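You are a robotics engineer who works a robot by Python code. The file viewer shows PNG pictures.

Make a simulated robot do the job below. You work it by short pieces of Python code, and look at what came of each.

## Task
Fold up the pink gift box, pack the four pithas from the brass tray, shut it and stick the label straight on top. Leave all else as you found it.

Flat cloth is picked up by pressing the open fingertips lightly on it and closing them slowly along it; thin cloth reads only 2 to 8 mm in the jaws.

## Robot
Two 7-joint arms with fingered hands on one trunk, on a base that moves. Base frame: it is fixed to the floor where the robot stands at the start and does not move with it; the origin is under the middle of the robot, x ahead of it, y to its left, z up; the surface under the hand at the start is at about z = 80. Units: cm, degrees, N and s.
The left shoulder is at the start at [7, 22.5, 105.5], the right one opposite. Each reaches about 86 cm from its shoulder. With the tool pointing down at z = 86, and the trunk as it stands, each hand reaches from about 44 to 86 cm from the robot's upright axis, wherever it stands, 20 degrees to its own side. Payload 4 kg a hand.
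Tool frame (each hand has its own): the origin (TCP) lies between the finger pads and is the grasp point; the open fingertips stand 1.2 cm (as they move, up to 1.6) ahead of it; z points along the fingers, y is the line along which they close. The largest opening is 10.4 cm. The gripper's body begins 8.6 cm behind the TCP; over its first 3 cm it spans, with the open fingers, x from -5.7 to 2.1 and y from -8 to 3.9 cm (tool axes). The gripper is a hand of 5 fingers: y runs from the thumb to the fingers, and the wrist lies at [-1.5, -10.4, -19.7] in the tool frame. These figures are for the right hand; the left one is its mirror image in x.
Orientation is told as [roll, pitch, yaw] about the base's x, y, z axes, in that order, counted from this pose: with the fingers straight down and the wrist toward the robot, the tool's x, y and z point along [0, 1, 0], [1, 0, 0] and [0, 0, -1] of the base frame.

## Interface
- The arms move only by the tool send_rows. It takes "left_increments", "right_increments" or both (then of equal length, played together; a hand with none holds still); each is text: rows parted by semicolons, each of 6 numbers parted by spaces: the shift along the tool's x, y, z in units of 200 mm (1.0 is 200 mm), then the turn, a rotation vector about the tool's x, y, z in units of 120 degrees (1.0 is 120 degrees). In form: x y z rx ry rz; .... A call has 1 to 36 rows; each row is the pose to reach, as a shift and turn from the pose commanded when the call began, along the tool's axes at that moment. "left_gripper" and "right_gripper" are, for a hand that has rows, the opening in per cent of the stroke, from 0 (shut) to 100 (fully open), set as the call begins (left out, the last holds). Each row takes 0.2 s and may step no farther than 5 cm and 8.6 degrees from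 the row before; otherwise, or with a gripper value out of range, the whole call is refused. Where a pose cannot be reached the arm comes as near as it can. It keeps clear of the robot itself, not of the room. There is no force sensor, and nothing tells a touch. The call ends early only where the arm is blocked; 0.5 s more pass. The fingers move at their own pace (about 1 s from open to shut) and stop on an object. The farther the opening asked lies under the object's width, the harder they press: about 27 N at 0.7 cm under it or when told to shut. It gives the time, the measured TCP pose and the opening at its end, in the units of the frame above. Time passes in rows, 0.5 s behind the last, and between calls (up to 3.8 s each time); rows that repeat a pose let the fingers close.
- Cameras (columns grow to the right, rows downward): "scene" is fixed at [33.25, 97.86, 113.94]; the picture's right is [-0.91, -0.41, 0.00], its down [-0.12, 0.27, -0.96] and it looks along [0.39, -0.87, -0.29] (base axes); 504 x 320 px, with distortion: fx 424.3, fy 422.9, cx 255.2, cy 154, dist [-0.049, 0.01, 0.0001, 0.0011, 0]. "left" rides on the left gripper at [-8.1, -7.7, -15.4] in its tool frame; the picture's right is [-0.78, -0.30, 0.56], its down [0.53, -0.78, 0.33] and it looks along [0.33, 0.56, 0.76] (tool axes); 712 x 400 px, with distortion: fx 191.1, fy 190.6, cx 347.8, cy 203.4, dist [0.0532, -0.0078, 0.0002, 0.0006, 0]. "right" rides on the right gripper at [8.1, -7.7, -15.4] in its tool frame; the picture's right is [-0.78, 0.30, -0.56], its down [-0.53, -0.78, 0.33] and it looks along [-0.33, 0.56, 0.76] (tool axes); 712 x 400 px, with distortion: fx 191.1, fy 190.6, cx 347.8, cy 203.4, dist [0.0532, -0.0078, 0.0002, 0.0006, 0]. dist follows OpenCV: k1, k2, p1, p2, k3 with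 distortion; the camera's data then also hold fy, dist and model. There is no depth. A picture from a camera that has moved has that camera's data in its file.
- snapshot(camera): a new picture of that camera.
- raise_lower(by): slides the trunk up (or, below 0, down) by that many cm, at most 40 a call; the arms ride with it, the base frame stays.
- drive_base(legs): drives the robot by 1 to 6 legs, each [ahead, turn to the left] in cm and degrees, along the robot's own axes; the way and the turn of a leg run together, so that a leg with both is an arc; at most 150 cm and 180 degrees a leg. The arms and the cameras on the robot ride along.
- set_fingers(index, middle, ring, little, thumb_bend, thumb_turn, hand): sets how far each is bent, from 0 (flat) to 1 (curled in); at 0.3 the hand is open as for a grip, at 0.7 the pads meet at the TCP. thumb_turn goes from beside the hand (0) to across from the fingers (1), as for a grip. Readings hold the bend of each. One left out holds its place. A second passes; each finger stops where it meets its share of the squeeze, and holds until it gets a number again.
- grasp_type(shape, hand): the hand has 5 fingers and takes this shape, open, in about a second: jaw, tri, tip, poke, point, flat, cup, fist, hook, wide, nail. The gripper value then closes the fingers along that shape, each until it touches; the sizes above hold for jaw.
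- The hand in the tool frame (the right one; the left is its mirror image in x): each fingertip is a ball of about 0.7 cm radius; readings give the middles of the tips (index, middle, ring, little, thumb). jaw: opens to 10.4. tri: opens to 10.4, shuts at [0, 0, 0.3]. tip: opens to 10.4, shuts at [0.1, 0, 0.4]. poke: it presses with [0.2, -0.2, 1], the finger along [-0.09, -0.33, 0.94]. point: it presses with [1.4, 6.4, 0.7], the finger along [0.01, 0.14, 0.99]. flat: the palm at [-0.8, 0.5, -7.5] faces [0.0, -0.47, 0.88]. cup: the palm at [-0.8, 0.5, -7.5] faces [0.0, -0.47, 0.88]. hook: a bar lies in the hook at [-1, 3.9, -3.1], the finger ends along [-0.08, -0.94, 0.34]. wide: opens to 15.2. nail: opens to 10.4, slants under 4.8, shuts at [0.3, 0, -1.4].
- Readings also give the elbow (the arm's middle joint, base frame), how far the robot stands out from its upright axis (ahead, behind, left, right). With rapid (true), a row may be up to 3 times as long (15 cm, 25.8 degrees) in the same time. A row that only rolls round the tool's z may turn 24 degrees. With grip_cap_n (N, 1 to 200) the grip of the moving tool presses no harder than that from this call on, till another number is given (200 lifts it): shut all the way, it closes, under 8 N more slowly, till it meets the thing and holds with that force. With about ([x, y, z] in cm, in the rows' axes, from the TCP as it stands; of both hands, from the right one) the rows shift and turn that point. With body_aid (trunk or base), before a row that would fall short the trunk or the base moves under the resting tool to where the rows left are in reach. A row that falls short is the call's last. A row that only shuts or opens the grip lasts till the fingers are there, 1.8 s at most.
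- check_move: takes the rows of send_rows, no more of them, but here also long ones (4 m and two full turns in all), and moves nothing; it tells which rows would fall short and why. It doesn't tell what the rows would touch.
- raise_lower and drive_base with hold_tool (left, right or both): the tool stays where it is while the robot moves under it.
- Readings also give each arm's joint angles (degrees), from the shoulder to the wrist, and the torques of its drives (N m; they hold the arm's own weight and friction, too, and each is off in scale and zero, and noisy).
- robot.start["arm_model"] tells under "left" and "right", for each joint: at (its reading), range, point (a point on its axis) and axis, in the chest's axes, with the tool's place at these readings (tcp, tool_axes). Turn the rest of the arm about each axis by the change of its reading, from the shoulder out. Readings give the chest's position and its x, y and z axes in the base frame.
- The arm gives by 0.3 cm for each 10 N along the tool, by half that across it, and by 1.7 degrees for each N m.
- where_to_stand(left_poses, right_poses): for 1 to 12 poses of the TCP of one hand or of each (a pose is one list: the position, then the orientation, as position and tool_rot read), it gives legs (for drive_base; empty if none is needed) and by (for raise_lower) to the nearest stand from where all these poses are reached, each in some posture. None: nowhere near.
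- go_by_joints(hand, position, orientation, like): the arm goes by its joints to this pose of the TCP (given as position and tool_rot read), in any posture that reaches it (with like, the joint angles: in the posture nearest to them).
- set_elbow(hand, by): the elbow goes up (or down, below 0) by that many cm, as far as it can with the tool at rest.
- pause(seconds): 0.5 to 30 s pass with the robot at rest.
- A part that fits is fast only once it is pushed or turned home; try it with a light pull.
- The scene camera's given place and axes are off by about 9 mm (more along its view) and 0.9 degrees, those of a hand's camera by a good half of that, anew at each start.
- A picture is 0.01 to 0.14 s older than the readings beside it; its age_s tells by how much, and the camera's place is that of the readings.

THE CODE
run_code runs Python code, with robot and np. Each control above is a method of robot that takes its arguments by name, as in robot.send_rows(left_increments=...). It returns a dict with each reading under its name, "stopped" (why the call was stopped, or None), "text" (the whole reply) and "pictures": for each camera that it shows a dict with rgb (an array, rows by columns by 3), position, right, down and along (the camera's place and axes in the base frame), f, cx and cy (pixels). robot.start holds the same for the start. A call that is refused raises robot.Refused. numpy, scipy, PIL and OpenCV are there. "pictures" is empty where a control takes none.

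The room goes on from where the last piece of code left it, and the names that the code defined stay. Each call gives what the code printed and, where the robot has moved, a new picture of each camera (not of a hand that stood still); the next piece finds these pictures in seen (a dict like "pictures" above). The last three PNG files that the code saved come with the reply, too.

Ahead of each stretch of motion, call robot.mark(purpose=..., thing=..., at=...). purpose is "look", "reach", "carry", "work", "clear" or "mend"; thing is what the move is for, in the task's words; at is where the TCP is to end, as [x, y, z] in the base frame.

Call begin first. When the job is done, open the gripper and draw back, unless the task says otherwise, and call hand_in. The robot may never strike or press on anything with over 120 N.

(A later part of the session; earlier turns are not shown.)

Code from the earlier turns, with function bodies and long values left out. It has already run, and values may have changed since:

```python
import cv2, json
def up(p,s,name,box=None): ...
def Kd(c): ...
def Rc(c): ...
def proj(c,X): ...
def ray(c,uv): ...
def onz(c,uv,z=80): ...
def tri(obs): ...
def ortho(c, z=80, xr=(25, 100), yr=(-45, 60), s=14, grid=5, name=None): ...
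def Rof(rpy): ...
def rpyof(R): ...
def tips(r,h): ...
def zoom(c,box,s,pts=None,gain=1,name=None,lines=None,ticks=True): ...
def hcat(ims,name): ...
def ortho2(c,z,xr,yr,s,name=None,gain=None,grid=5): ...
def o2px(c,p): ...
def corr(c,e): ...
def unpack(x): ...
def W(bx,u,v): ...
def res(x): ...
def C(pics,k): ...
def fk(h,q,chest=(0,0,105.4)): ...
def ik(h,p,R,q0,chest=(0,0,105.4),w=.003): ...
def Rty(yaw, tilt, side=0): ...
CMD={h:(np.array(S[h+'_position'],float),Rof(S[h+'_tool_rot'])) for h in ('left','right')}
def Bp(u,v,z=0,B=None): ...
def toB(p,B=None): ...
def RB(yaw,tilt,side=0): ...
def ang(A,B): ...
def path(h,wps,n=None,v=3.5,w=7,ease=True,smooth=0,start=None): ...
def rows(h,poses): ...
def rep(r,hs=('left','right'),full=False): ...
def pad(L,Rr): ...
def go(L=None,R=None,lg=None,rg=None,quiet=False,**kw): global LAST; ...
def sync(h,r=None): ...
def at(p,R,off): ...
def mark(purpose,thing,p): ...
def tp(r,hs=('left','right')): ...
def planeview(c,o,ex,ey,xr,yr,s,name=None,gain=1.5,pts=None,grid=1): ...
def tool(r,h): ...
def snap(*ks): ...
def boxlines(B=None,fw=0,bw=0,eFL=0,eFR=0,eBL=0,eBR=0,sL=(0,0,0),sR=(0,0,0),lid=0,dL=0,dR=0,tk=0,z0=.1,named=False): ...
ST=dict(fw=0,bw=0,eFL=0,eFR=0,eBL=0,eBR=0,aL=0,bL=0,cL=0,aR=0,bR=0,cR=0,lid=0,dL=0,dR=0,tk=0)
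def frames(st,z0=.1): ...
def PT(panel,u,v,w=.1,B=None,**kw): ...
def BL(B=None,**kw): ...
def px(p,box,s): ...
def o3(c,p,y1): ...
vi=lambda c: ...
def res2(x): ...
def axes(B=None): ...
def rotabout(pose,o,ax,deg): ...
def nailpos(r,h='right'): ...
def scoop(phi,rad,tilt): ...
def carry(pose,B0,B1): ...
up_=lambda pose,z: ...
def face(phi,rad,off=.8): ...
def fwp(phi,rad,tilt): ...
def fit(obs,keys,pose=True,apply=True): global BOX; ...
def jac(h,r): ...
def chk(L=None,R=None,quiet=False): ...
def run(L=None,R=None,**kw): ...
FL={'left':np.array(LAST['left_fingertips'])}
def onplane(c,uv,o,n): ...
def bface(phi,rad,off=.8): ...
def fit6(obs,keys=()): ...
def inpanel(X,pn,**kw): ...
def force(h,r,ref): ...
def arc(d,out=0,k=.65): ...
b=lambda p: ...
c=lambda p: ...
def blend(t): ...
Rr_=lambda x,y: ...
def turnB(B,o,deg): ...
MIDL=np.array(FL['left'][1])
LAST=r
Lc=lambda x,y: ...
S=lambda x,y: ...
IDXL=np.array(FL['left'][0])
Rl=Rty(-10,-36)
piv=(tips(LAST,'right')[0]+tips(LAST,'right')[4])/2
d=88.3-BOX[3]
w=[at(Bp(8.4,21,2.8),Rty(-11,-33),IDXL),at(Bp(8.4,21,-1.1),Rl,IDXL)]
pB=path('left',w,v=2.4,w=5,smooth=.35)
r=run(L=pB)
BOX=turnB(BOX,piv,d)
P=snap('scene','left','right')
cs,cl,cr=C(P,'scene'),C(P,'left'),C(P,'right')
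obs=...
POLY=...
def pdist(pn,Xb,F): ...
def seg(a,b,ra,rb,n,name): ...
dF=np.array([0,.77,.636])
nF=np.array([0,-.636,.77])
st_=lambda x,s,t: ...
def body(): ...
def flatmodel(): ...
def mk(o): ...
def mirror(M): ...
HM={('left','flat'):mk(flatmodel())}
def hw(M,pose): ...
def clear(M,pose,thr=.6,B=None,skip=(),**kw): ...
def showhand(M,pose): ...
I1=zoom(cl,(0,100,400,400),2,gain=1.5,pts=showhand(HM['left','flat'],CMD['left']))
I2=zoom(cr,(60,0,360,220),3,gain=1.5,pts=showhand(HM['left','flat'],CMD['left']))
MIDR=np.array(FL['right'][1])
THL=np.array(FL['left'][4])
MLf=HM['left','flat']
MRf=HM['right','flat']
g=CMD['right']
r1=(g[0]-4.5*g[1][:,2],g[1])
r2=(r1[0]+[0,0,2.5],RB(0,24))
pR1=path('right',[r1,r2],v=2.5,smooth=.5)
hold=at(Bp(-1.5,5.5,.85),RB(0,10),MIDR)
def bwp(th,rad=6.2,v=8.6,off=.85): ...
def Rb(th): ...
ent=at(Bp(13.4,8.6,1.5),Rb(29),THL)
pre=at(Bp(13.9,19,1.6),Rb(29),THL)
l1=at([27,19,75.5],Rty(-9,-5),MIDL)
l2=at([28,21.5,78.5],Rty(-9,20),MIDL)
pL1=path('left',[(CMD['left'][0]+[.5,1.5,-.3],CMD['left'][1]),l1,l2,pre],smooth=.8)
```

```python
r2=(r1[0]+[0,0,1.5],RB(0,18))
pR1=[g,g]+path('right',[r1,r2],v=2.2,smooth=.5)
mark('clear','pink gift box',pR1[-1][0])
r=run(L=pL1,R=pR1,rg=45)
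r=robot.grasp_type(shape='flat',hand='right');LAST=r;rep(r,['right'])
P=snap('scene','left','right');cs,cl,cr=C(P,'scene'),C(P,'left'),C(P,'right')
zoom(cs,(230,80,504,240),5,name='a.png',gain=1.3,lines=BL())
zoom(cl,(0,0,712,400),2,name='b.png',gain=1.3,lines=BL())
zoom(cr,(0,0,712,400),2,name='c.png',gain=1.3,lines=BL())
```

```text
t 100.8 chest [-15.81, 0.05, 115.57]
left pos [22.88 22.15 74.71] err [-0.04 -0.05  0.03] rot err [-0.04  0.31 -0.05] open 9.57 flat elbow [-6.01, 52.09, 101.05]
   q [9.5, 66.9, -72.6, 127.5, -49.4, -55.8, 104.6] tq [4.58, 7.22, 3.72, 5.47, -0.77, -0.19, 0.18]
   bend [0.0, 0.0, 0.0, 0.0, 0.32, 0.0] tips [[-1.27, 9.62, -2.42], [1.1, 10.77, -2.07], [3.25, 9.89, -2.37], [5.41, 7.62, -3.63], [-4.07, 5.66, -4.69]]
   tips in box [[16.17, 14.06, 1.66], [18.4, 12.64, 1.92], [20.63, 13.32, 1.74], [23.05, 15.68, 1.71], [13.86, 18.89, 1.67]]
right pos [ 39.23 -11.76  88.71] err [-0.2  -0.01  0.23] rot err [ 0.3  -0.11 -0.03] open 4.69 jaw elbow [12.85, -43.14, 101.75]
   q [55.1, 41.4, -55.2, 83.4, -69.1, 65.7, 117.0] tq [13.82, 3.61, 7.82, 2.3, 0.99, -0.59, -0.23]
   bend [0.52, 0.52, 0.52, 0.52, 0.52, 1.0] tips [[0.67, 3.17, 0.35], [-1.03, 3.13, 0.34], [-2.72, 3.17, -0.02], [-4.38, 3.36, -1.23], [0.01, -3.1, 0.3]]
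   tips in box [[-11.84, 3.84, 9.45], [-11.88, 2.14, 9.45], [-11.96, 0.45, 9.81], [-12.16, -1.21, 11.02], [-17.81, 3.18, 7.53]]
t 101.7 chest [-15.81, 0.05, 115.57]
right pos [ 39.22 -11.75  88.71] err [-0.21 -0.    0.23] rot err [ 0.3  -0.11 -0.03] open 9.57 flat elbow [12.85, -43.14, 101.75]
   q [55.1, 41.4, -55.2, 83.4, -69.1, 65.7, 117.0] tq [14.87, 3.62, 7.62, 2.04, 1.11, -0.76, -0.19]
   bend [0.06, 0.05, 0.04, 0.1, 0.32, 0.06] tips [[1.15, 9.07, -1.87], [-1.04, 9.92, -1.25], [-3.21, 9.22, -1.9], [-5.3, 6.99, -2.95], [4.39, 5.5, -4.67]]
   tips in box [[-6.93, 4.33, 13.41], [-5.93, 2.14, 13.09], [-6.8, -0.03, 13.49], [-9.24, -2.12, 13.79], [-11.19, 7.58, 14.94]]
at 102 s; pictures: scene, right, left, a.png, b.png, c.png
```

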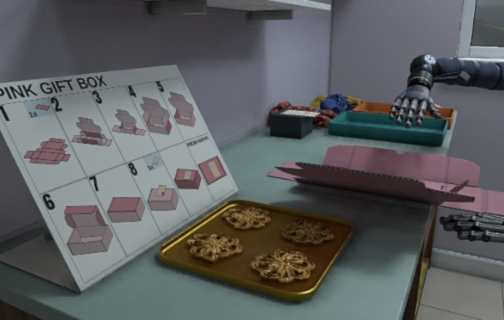

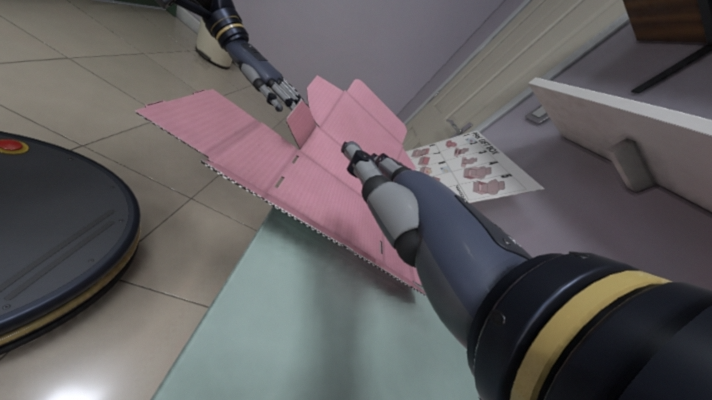

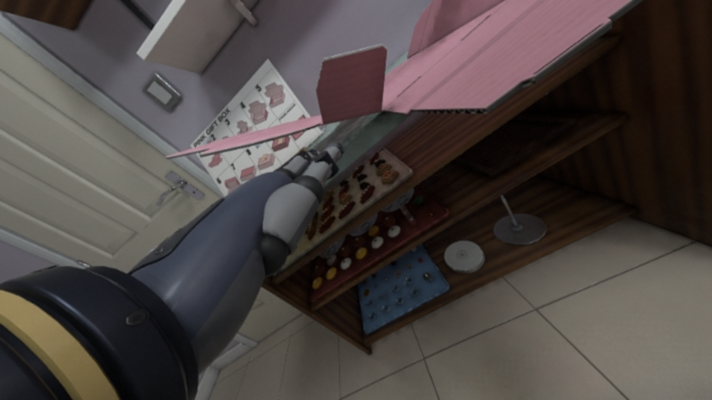

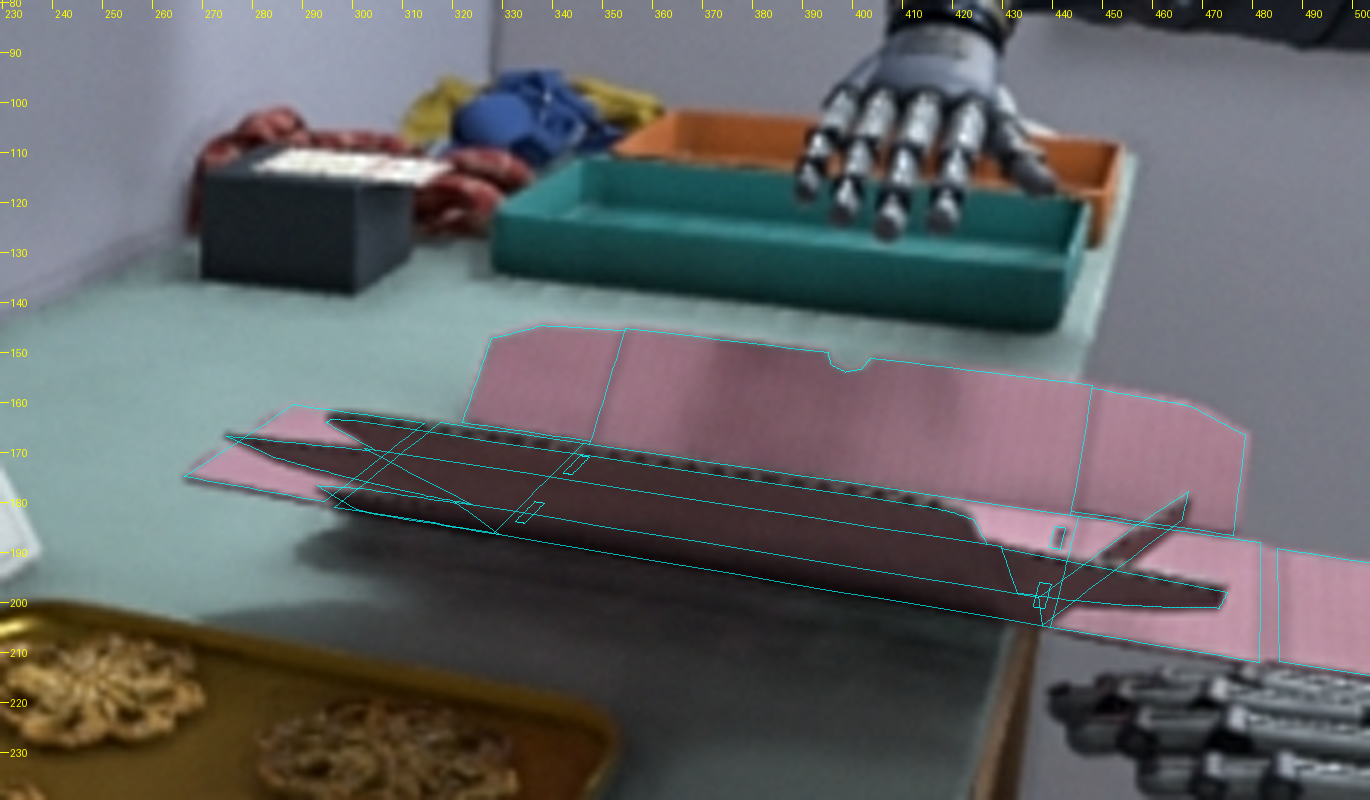

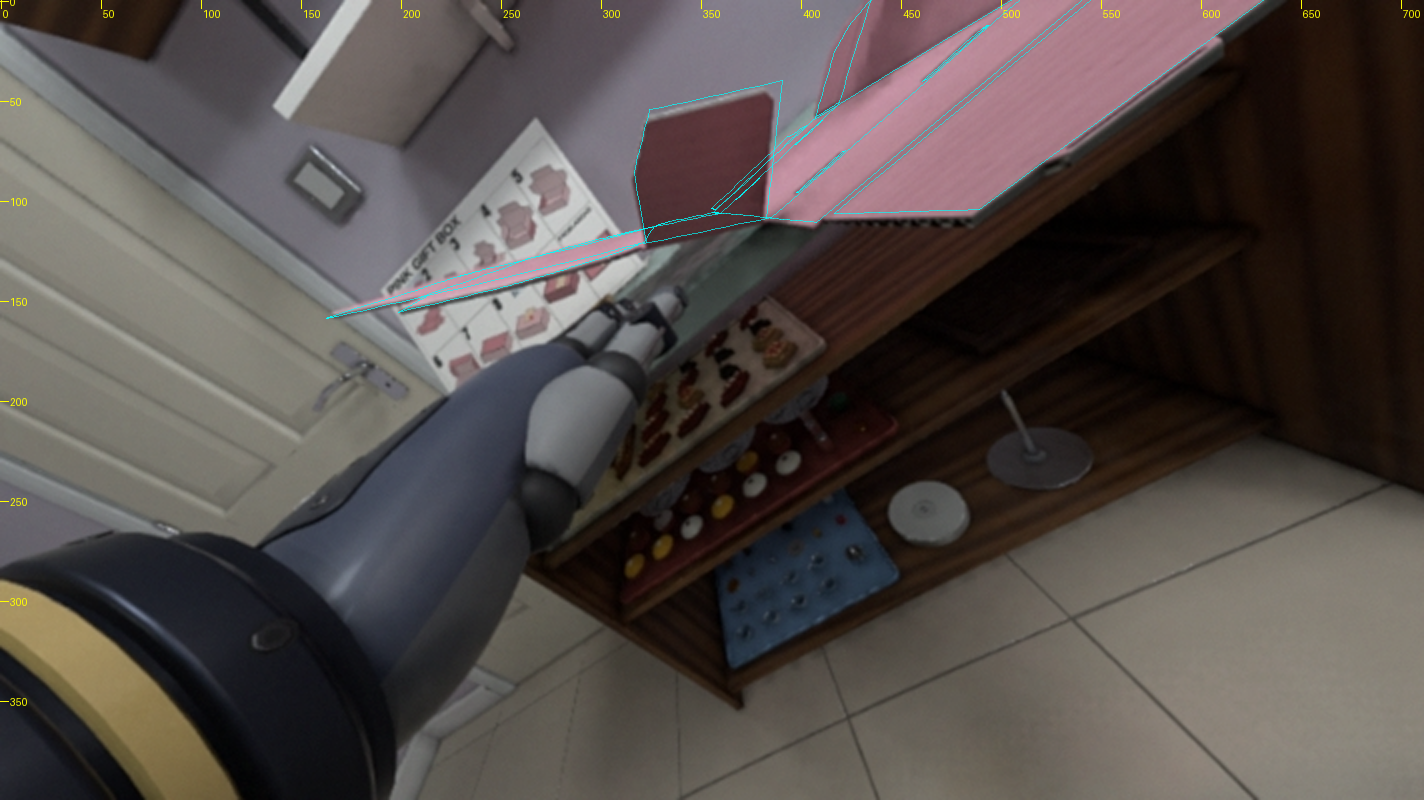

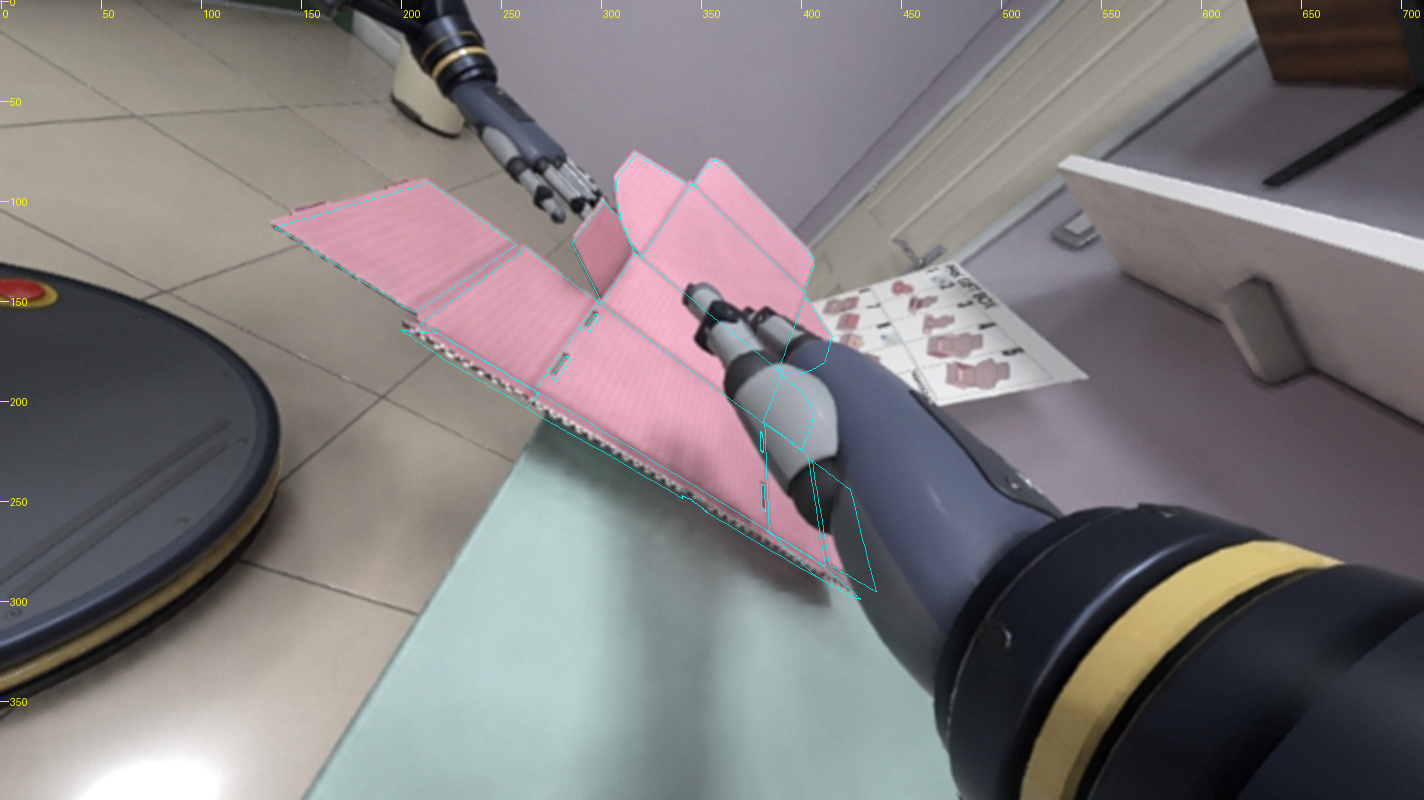

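```python
hold=at(Bp(-2.2,5.5,.85),RB(0,6),MIDR)
pR=path('right',[up_(hold,3),up_(hold,.3)],v=3,smooth=1)+[up_(hold,-.7),up_(hold,-1.5),up_(hold,-1.8)]
mark('work','pink gift box (hold its base down)',pR[-1][0])
tq0=np.array(LAST['right_joint torques'])
r=run(R=pR);print(np.array(r['right_joint torques'])-tq0)
P=snap('scene','left','right');cs,cl,cr=C(P,'scene'),C(P,'left'),C(P,'right')
zoom(cs,(230,80,504,240),5,name='a.png',gain=1.3,lines=BL())
zoom(cl,(100,0,712,300),2,name='b.png',gain=1.3,lines=BL())
```

```text
t 104.0 chest [-15.91, 0.01, 115.57]
right pos [36.   -9.19 76.78] err [-0.07  0.04  0.76] rot err [ 2.08 -0.5  -0.25] open 0.0 flat elbow [12.0, -41.34, 98.47]
   q [49.5, 37.7, -64.9, 84.4, -83.1, 56.5, 120.6] tq [9.12, 3.12, 2.01, 0.86, -0.41, 0.38, -0.21]
   bend [0.0, 0.0, 0.0, 0.01, 0.7, 0.0] tips [[1.2, 9.91, -2.77], [-0.97, 11.02, -2.53], [-3.27, 10.05, -2.65], [-5.5, 7.5, -3.65], [4.01, 5.63, -4.67]]
   tips in box [[-3.11, 7.7, 0.99], [-1.99, 5.52, 0.92], [-2.98, 3.23, 0.92], [-5.65, 1.01, 1.57], [-7.61, 10.54, 2.25]]
[-5.75 -0.5  -5.61 -1.18 -1.52  1.14 -0.02]
at 104 s; pictures: scene, right, a.png, b.png
```

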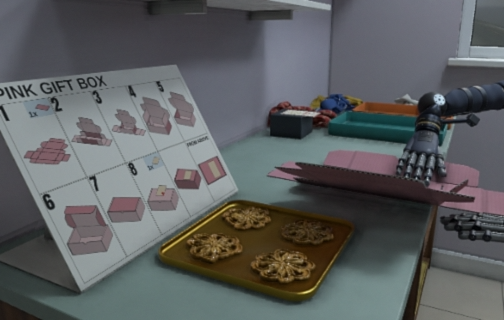

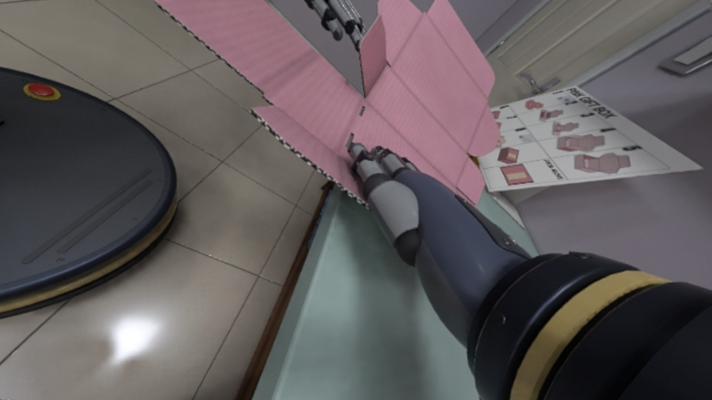

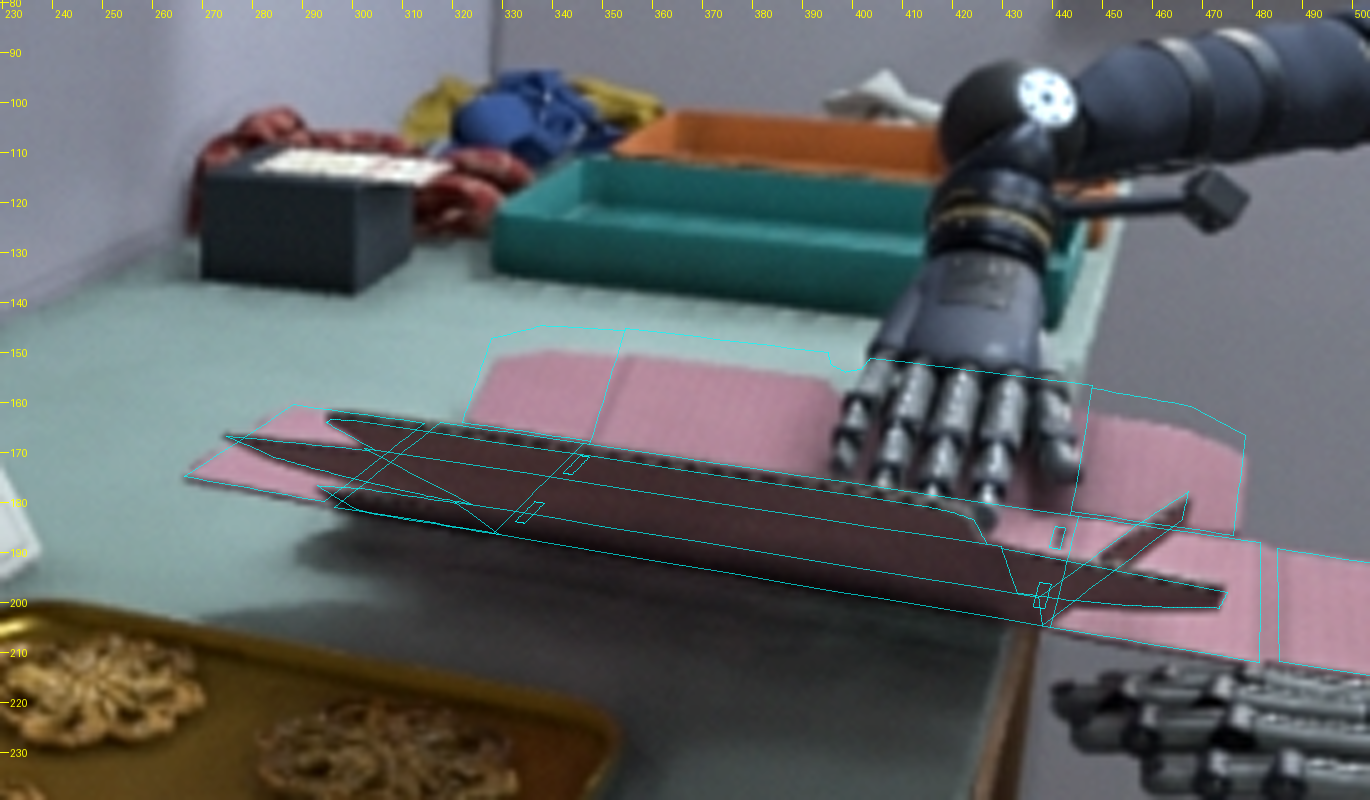

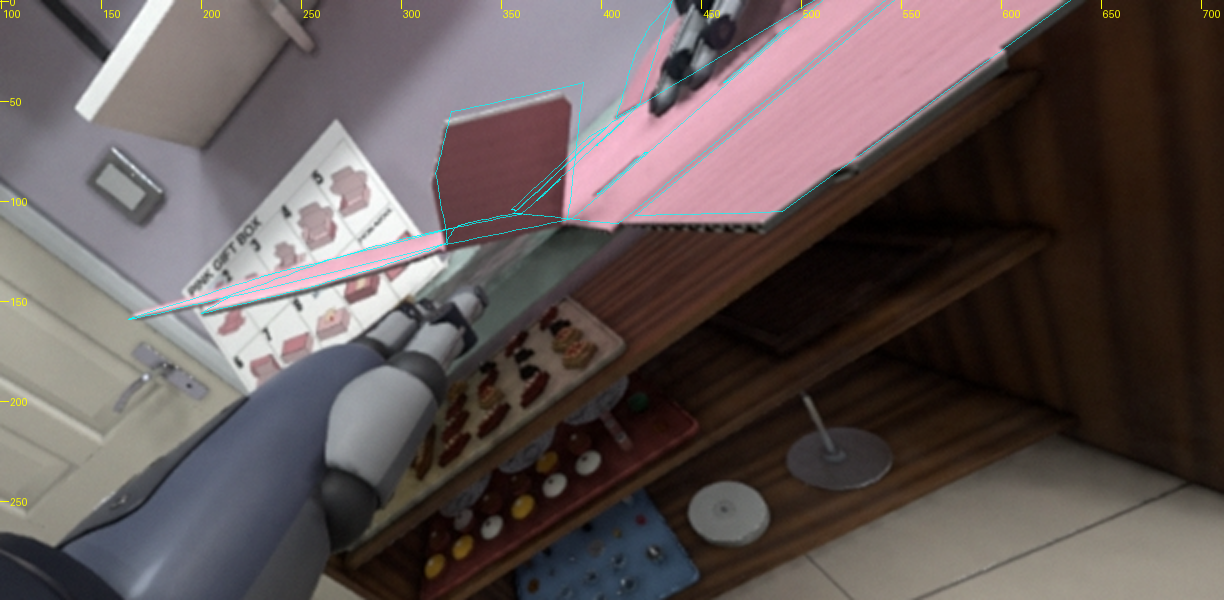

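```python
pE=path('left',[ent],v=3)
pF=path('left',[at(bwp(th),Rb(th),THL) for th in np.arange(30,121,10)],v=1.3,w=5,start=ent)
pR=[up_(hold,-2.4),up_(hold,-3.0)]
print(len(pE),len(pF))
mark('work','pink gift box back wall (fold up)',pF[-1][0])
r=run(L=pE+pF,R=pR);print(np.array(r['right_joint torques'])-tq0)
P=snap('scene','left','right');cs,cl,cr=C(P,'scene'),C(P,'left'),C(P,'right')
ST.update(bw=117,lid=0,eBL=20,fw=22)
zoom(cs,(230,40,504,240),5,name='a.png',gain=1.3,lines=BL())
zoom(cl,(0,0,712,400),2,name='b.png',gain=1.3,lines=BL())
zoom(cr,(0,0,712,400),2,name='c.png',gain=1.3,lines=BL())
```

```text
5 10
t 107.5 chest [-16.05, -0.05, 115.6]
left pos [32.67 15.45 82.01] err [-0.2   0.1   0.27] rot err [-0.49  0.05  0.71] open 9.57 flat elbow [7.13, 44.39, 96.57]
   q [38.7, 45.1, -77.2, 126.9, -14.6, -80.8, 56.0] tq [9.46, 0.46, 4.0, 5.94, -0.57, 1.0, 0.09]
   bend [0.0, 0.0, 0.0, 0.0, 0.71, 0.0] tips [[-1.27, 9.62, -2.42], [1.1, 10.77, -2.07], [3.25, 9.89, -2.37], [5.41, 7.62, -3.63], [-3.72, 5.89, -4.82]]
   tips in box [[7.03, 3.67, 6.88], [8.9, 2.14, 7.98], [11.0, 2.73, 8.83], [13.24, 4.96, 10.02], [5.22, 8.4, 6.6]]
right pos [36.1  -8.69 76.51] err [0.03 0.54 1.69] rot err [ 4.85 -1.31 -0.16] open 0.0 flat elbow [11.87, -41.35, 97.82]
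   q [47.8, 37.5, -63.5, 83.5, -80.8, 55.1, 116.8] tq [4.73, 5.56, -5.09, -3.15, -3.18, 2.4, -0.3]
   bend [0.0, 0.0, 0.01, 0.01, 0.32, 0.0] tips [[1.2, 9.6, -2.4], [-1.07, 10.78, -2.11], [-3.28, 9.59, -2.38], [-5.5, 7.5, -3.65], [4.01, 5.63, -4.67]]
   tips in box [[-3.06, 7.68, 0.74], [-1.85, 5.41, 0.72], [-3.08, 3.2, 0.8], [-5.38, 1.01, 1.7], [-7.38, 10.53, 2.16]]
[-10.14   1.94 -12.71  -5.19  -4.29   3.16  -0.11]
at 108 s; pictures: scene, right, left, a.png, b.png, c.png
```

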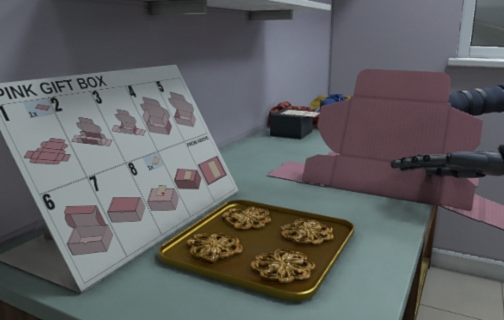

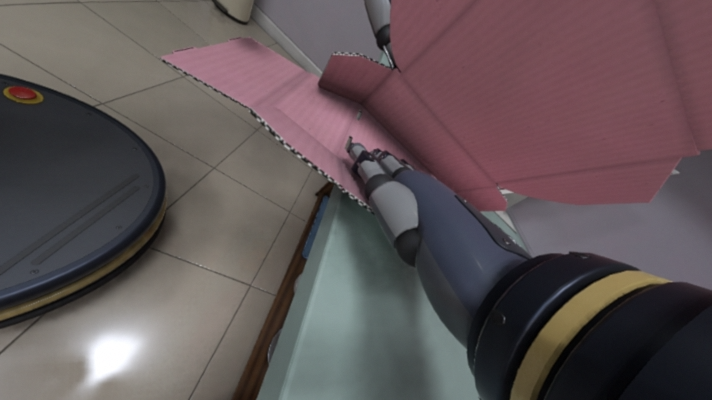

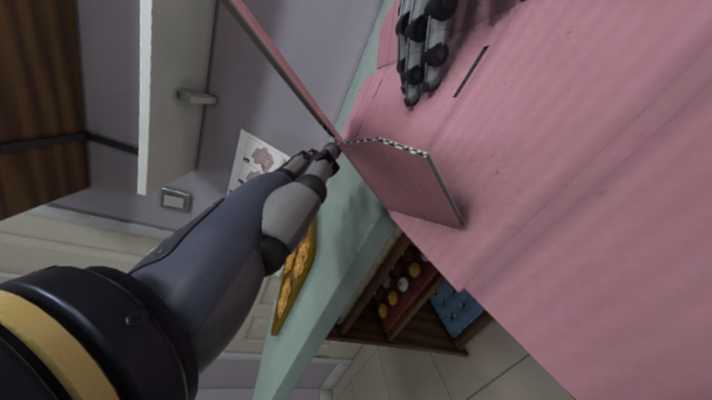

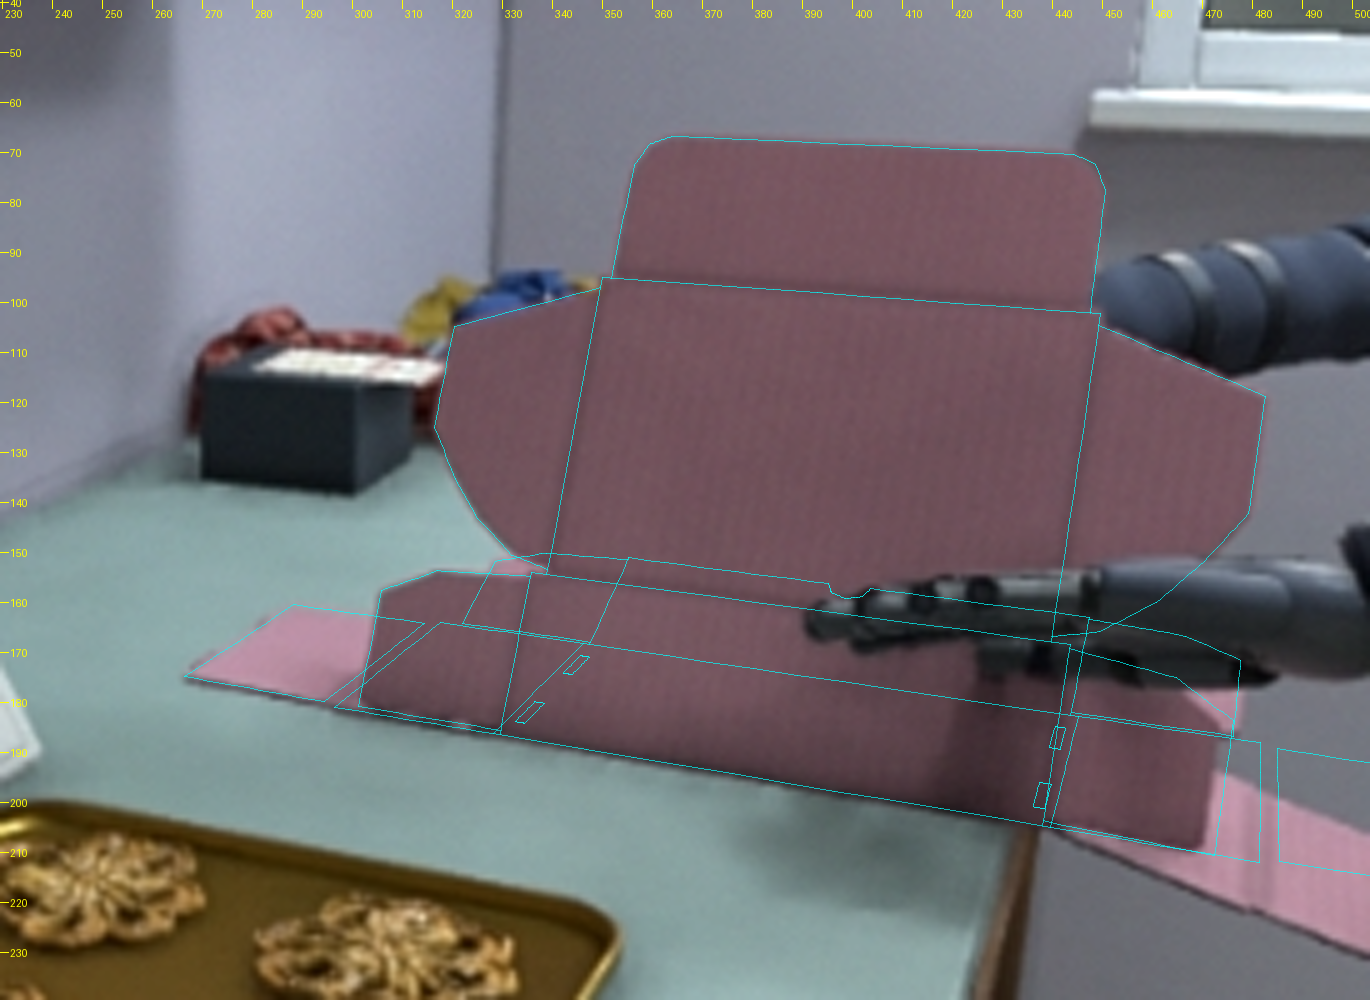

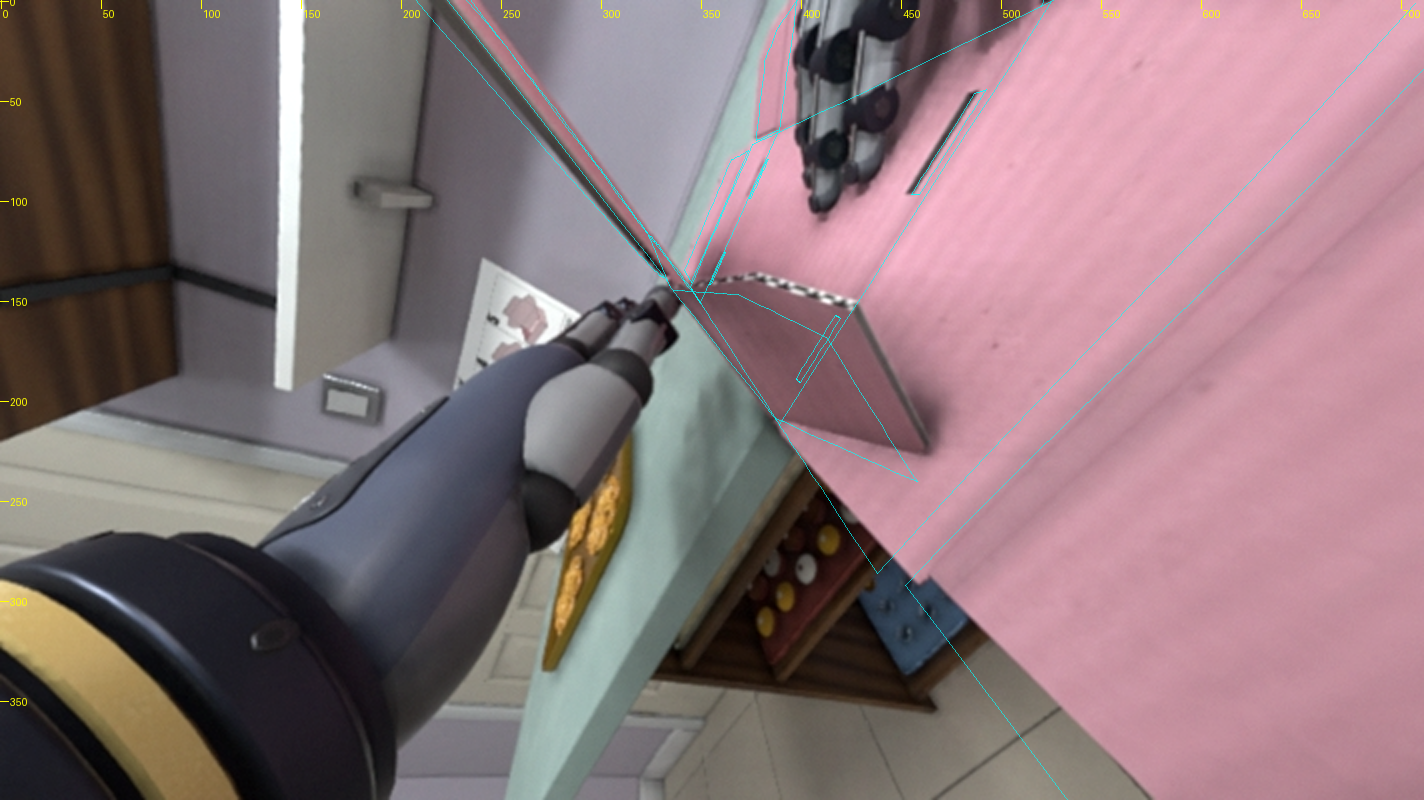

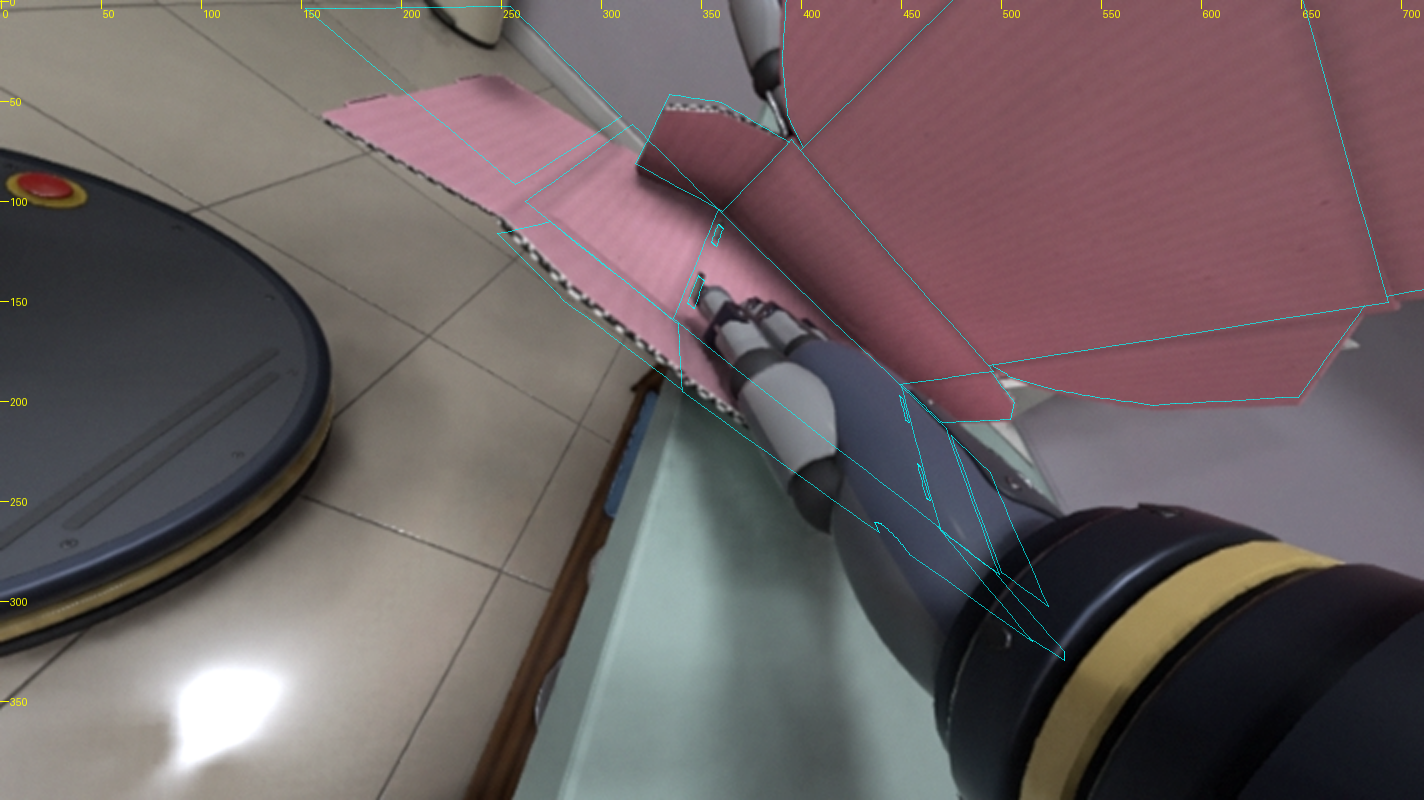

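```python
pF=path('left',[at(bwp(th,rad=np.interp(th,[120,168],[6.2,6.1])),Rb(th),THL) for th in np.arange(128,169,8)],v=1.1,w=5)
r=run(L=pF);rep(r,['right'])
P=snap('scene','left','right');cs,cl,cr=C(P,'scene'),C(P,'left'),C(P,'right')
ST.update(bw=158,lid=-15,eBL=15,fw=25,aL=-14)
zoom(cs,(230,40,504,240),5,name='a.png',gain=1.3,lines=BL())
zoom(cl,(0,0,712,400),2,name='b.png',gain=1.3,lines=BL())
zoom(cr,(0,0,712,400),2,name='c.png',gain=1.3,lines=BL())
```

```text
t 109.4 chest [-16.26, 0.16, 115.58]
left pos [31.75 12.97 81.45] err [-0.02  0.47  1.28] rot err [-3.64 -1.53  0.62] open 9.57 flat elbow [10.57, 37.73, 93.77]
   q [40.9, 31.0, -81.4, 120.5, -17.5, -100.2, 47.3] tq [1.52, -5.32, -3.39, 2.97, 2.72, 2.66, -0.52]
   bend [0.0, 0.0, 0.0, 0.0, 0.75, 0.0] tips [[-1.27, 9.62, -2.42], [1.1, 10.77, -2.07], [3.25, 9.89, -2.37], [5.41, 7.62, -3.63], [-3.0, 5.85, -4.82]]
   tips in box [[4.44, 3.79, 4.96], [6.21, 2.4, 6.39], [8.0, 3.16, 7.69], [9.68, 5.55, 9.39], [2.82, 8.29, 4.85]]
t 109.4 chest [-16.26, 0.16, 115.58]
right pos [36.02 -8.65 76.71] err [-0.05  0.58  1.89] rot err [ 4.64 -1.41 -0.37] open 0.0 flat elbow [11.87, -41.35, 97.82]
   q [47.8, 37.5, -63.5, 83.3, -80.8, 55.0, 117.0] tq [3.48, 5.01, -5.15, -1.72, -2.84, 2.47, -0.35]
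   bend [0.0, 0.0, 0.01, 0.01, 0.7, 0.0] tips [[1.2, 9.6, -2.4], [-1.12, 10.72, -1.99], [-3.21, 9.69, -2.32], [-5.5, 7.5, -3.65], [4.14, 5.65, -4.67]]
   tips in box [[-3.0, 7.74, 0.91], [-1.84, 5.4, 0.76], [-2.93, 3.32, 0.93], [-5.35, 1.07, 1.88], [-7.28, 10.74, 2.34]]
at 110 s; pictures: scene, left, a.png, b.png, c.png
```

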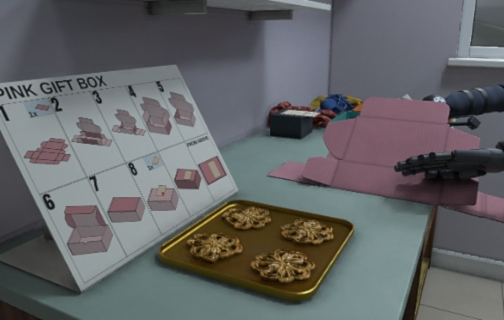

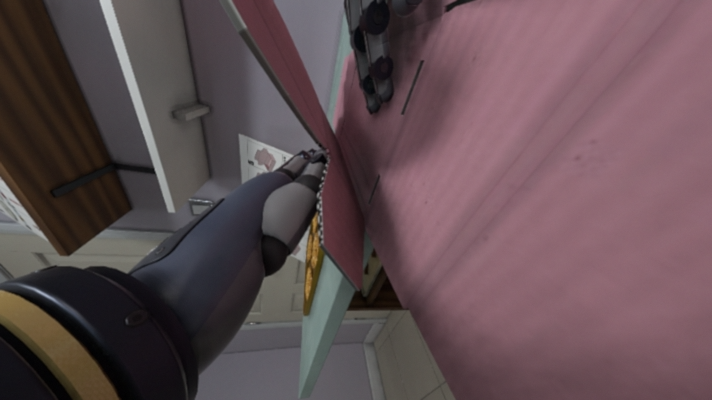

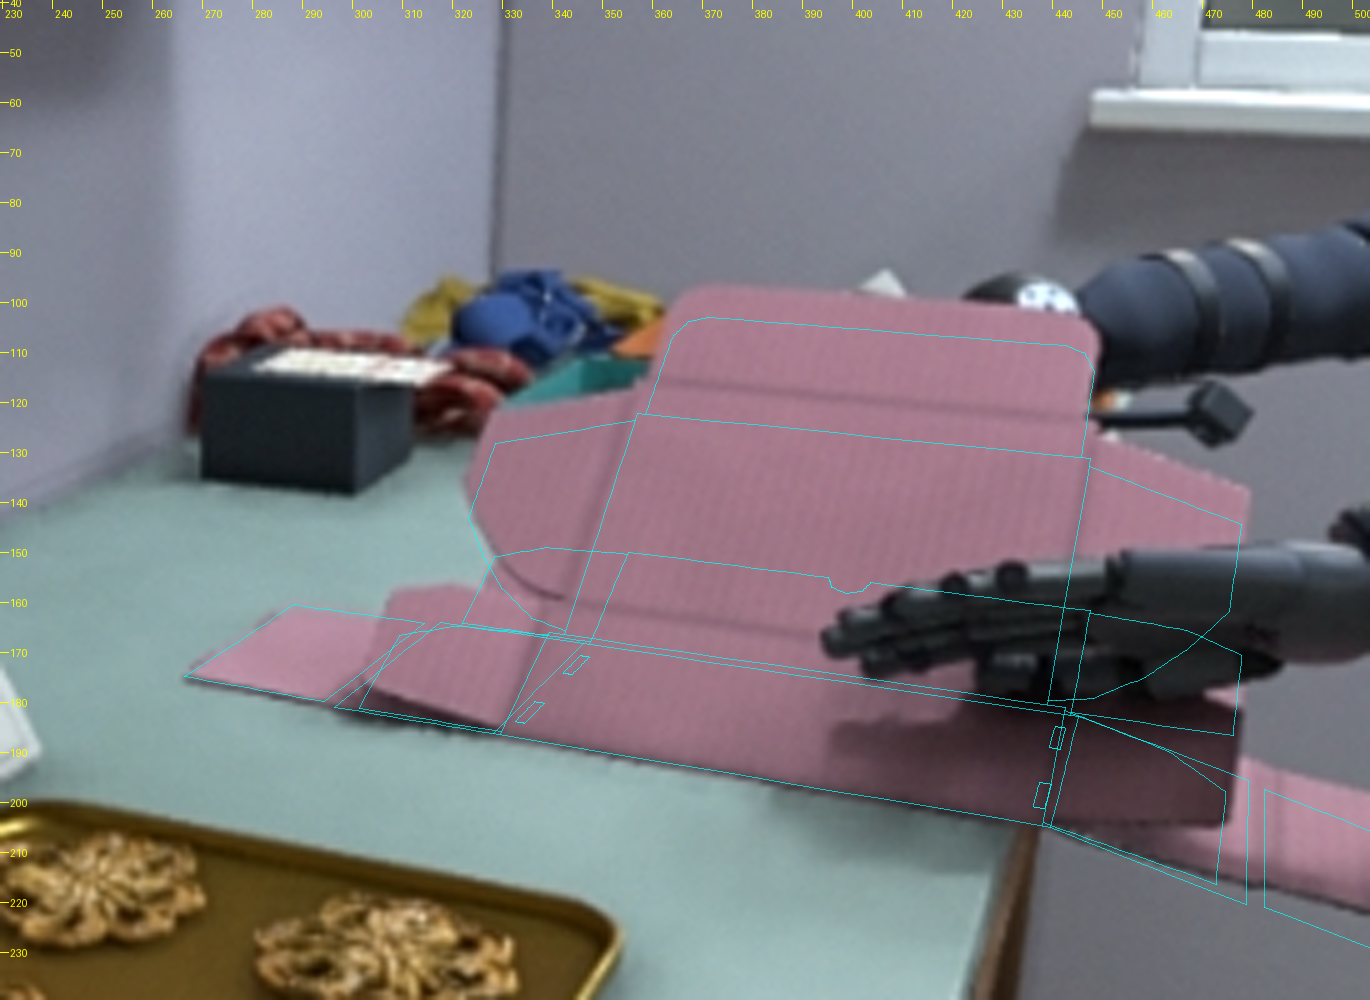

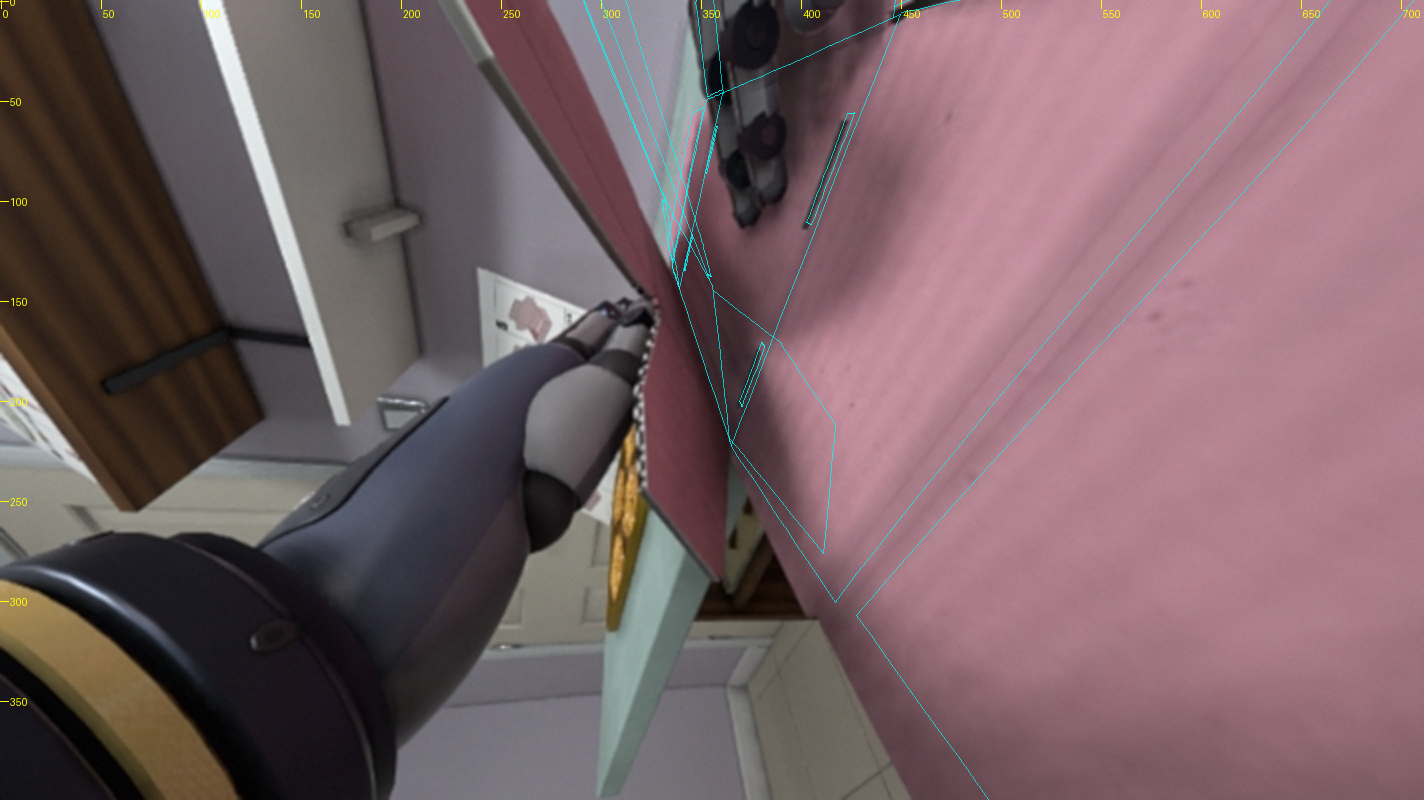

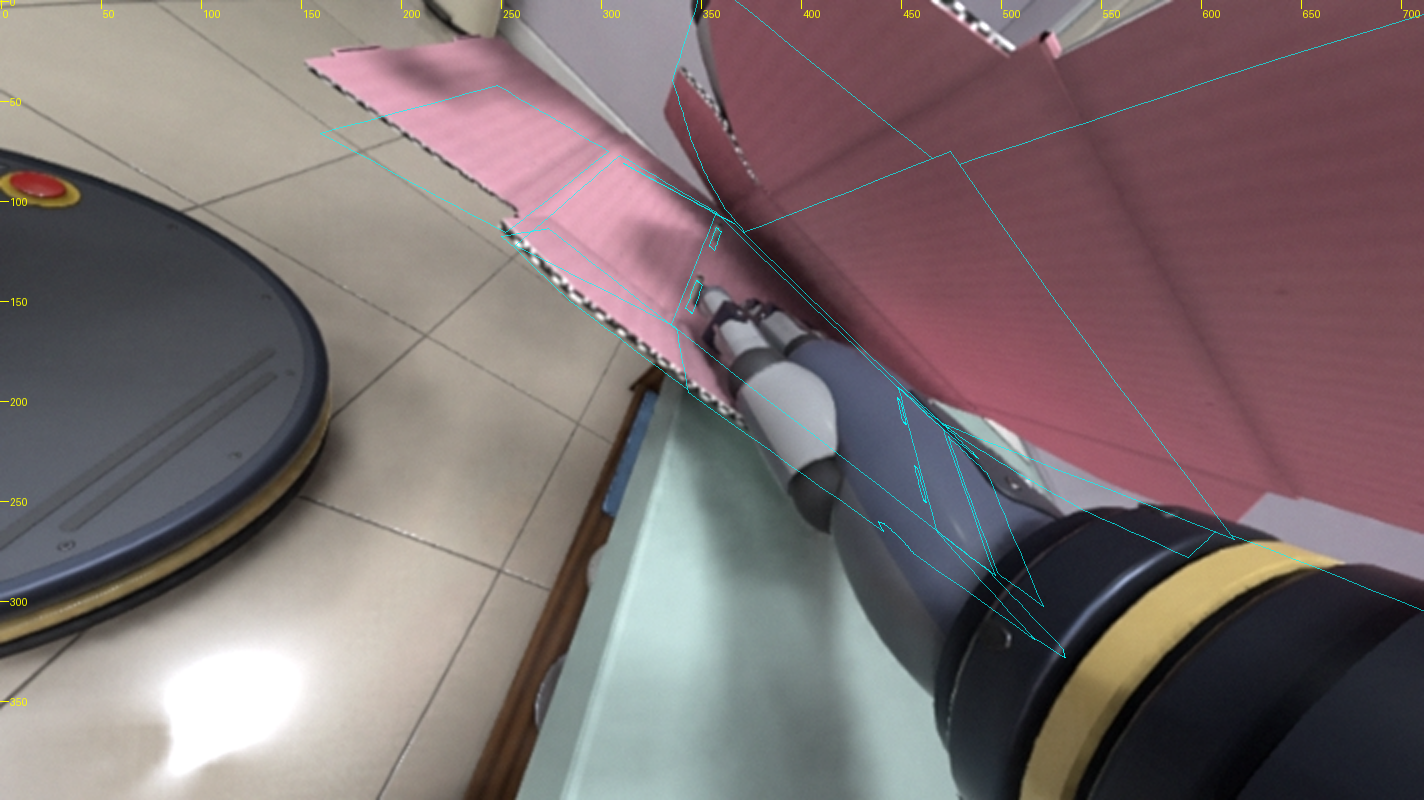

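```python
S=lambda x,y:px((x,y),(230,40),5);Lc=lambda x,y:px((x,y),(0,0),2);Rr_=Lc
ST.update(bw=141,lid=0,eBL=-15,eBR=-10,aL=-8)
obs=[(cs,'lid',(14.74,-10.8),S(566,598)),(cs,'lid',(28.8,-10.55),S(637,380)),(cs,'lid',(28.8,10.55),S(1097,420)),(cs,'base',(7.25,-11.4),S(497,732)),(cs,'base',(7.25,11.4),S(1043,825)),(cs,'eBR',(7.45,-18.05),S(368,690)),(cs,'eBL',(7.45,18.05),S(1228,826)),
(cl,'lid',(14.74,10.9),Lc(652,300)),(cl,'eBL',(7.45,18.05),Lc(720,580)),(cl,'eBL',(13,18.05),Lc(642,492)),(cl,'base',(3.8,11),Lc(751,376)),(cl,'base',(-3.8,11),Lc(826,170)),(cr,'iwL',(-6.6,27.15),Rr_(305,63)),(cr,'lid',(28.8,10.55),Rr_(1045,45)),(cr,'lid',(14.74,10.9),Rr_(765,197))]
fit(obs,['bw','lid','eBL','eBR','aL'])
zoom(cl,(250,100,450,330),5,name='b.png',gain=1.6,lines=BL())
zoom(cs,(280,130,400,200),10,name='a.png',gain=1.3)
```

```text
box [43.09  2.96 79.92 87.27] {'bw': 141.1, 'lid': 0.8, 'eBL': -14.9, 'eBR': -11.7, 'aL': -5.1} res [2.3, 0.9, 0.5, 0.4, 0.5, 2.4, 0.6, 1.0, 1.1, 4.9, 1.0, 2.2, 0.5, 0.7, 1.4]
at 110 s; pictures: b.png, a.png
```

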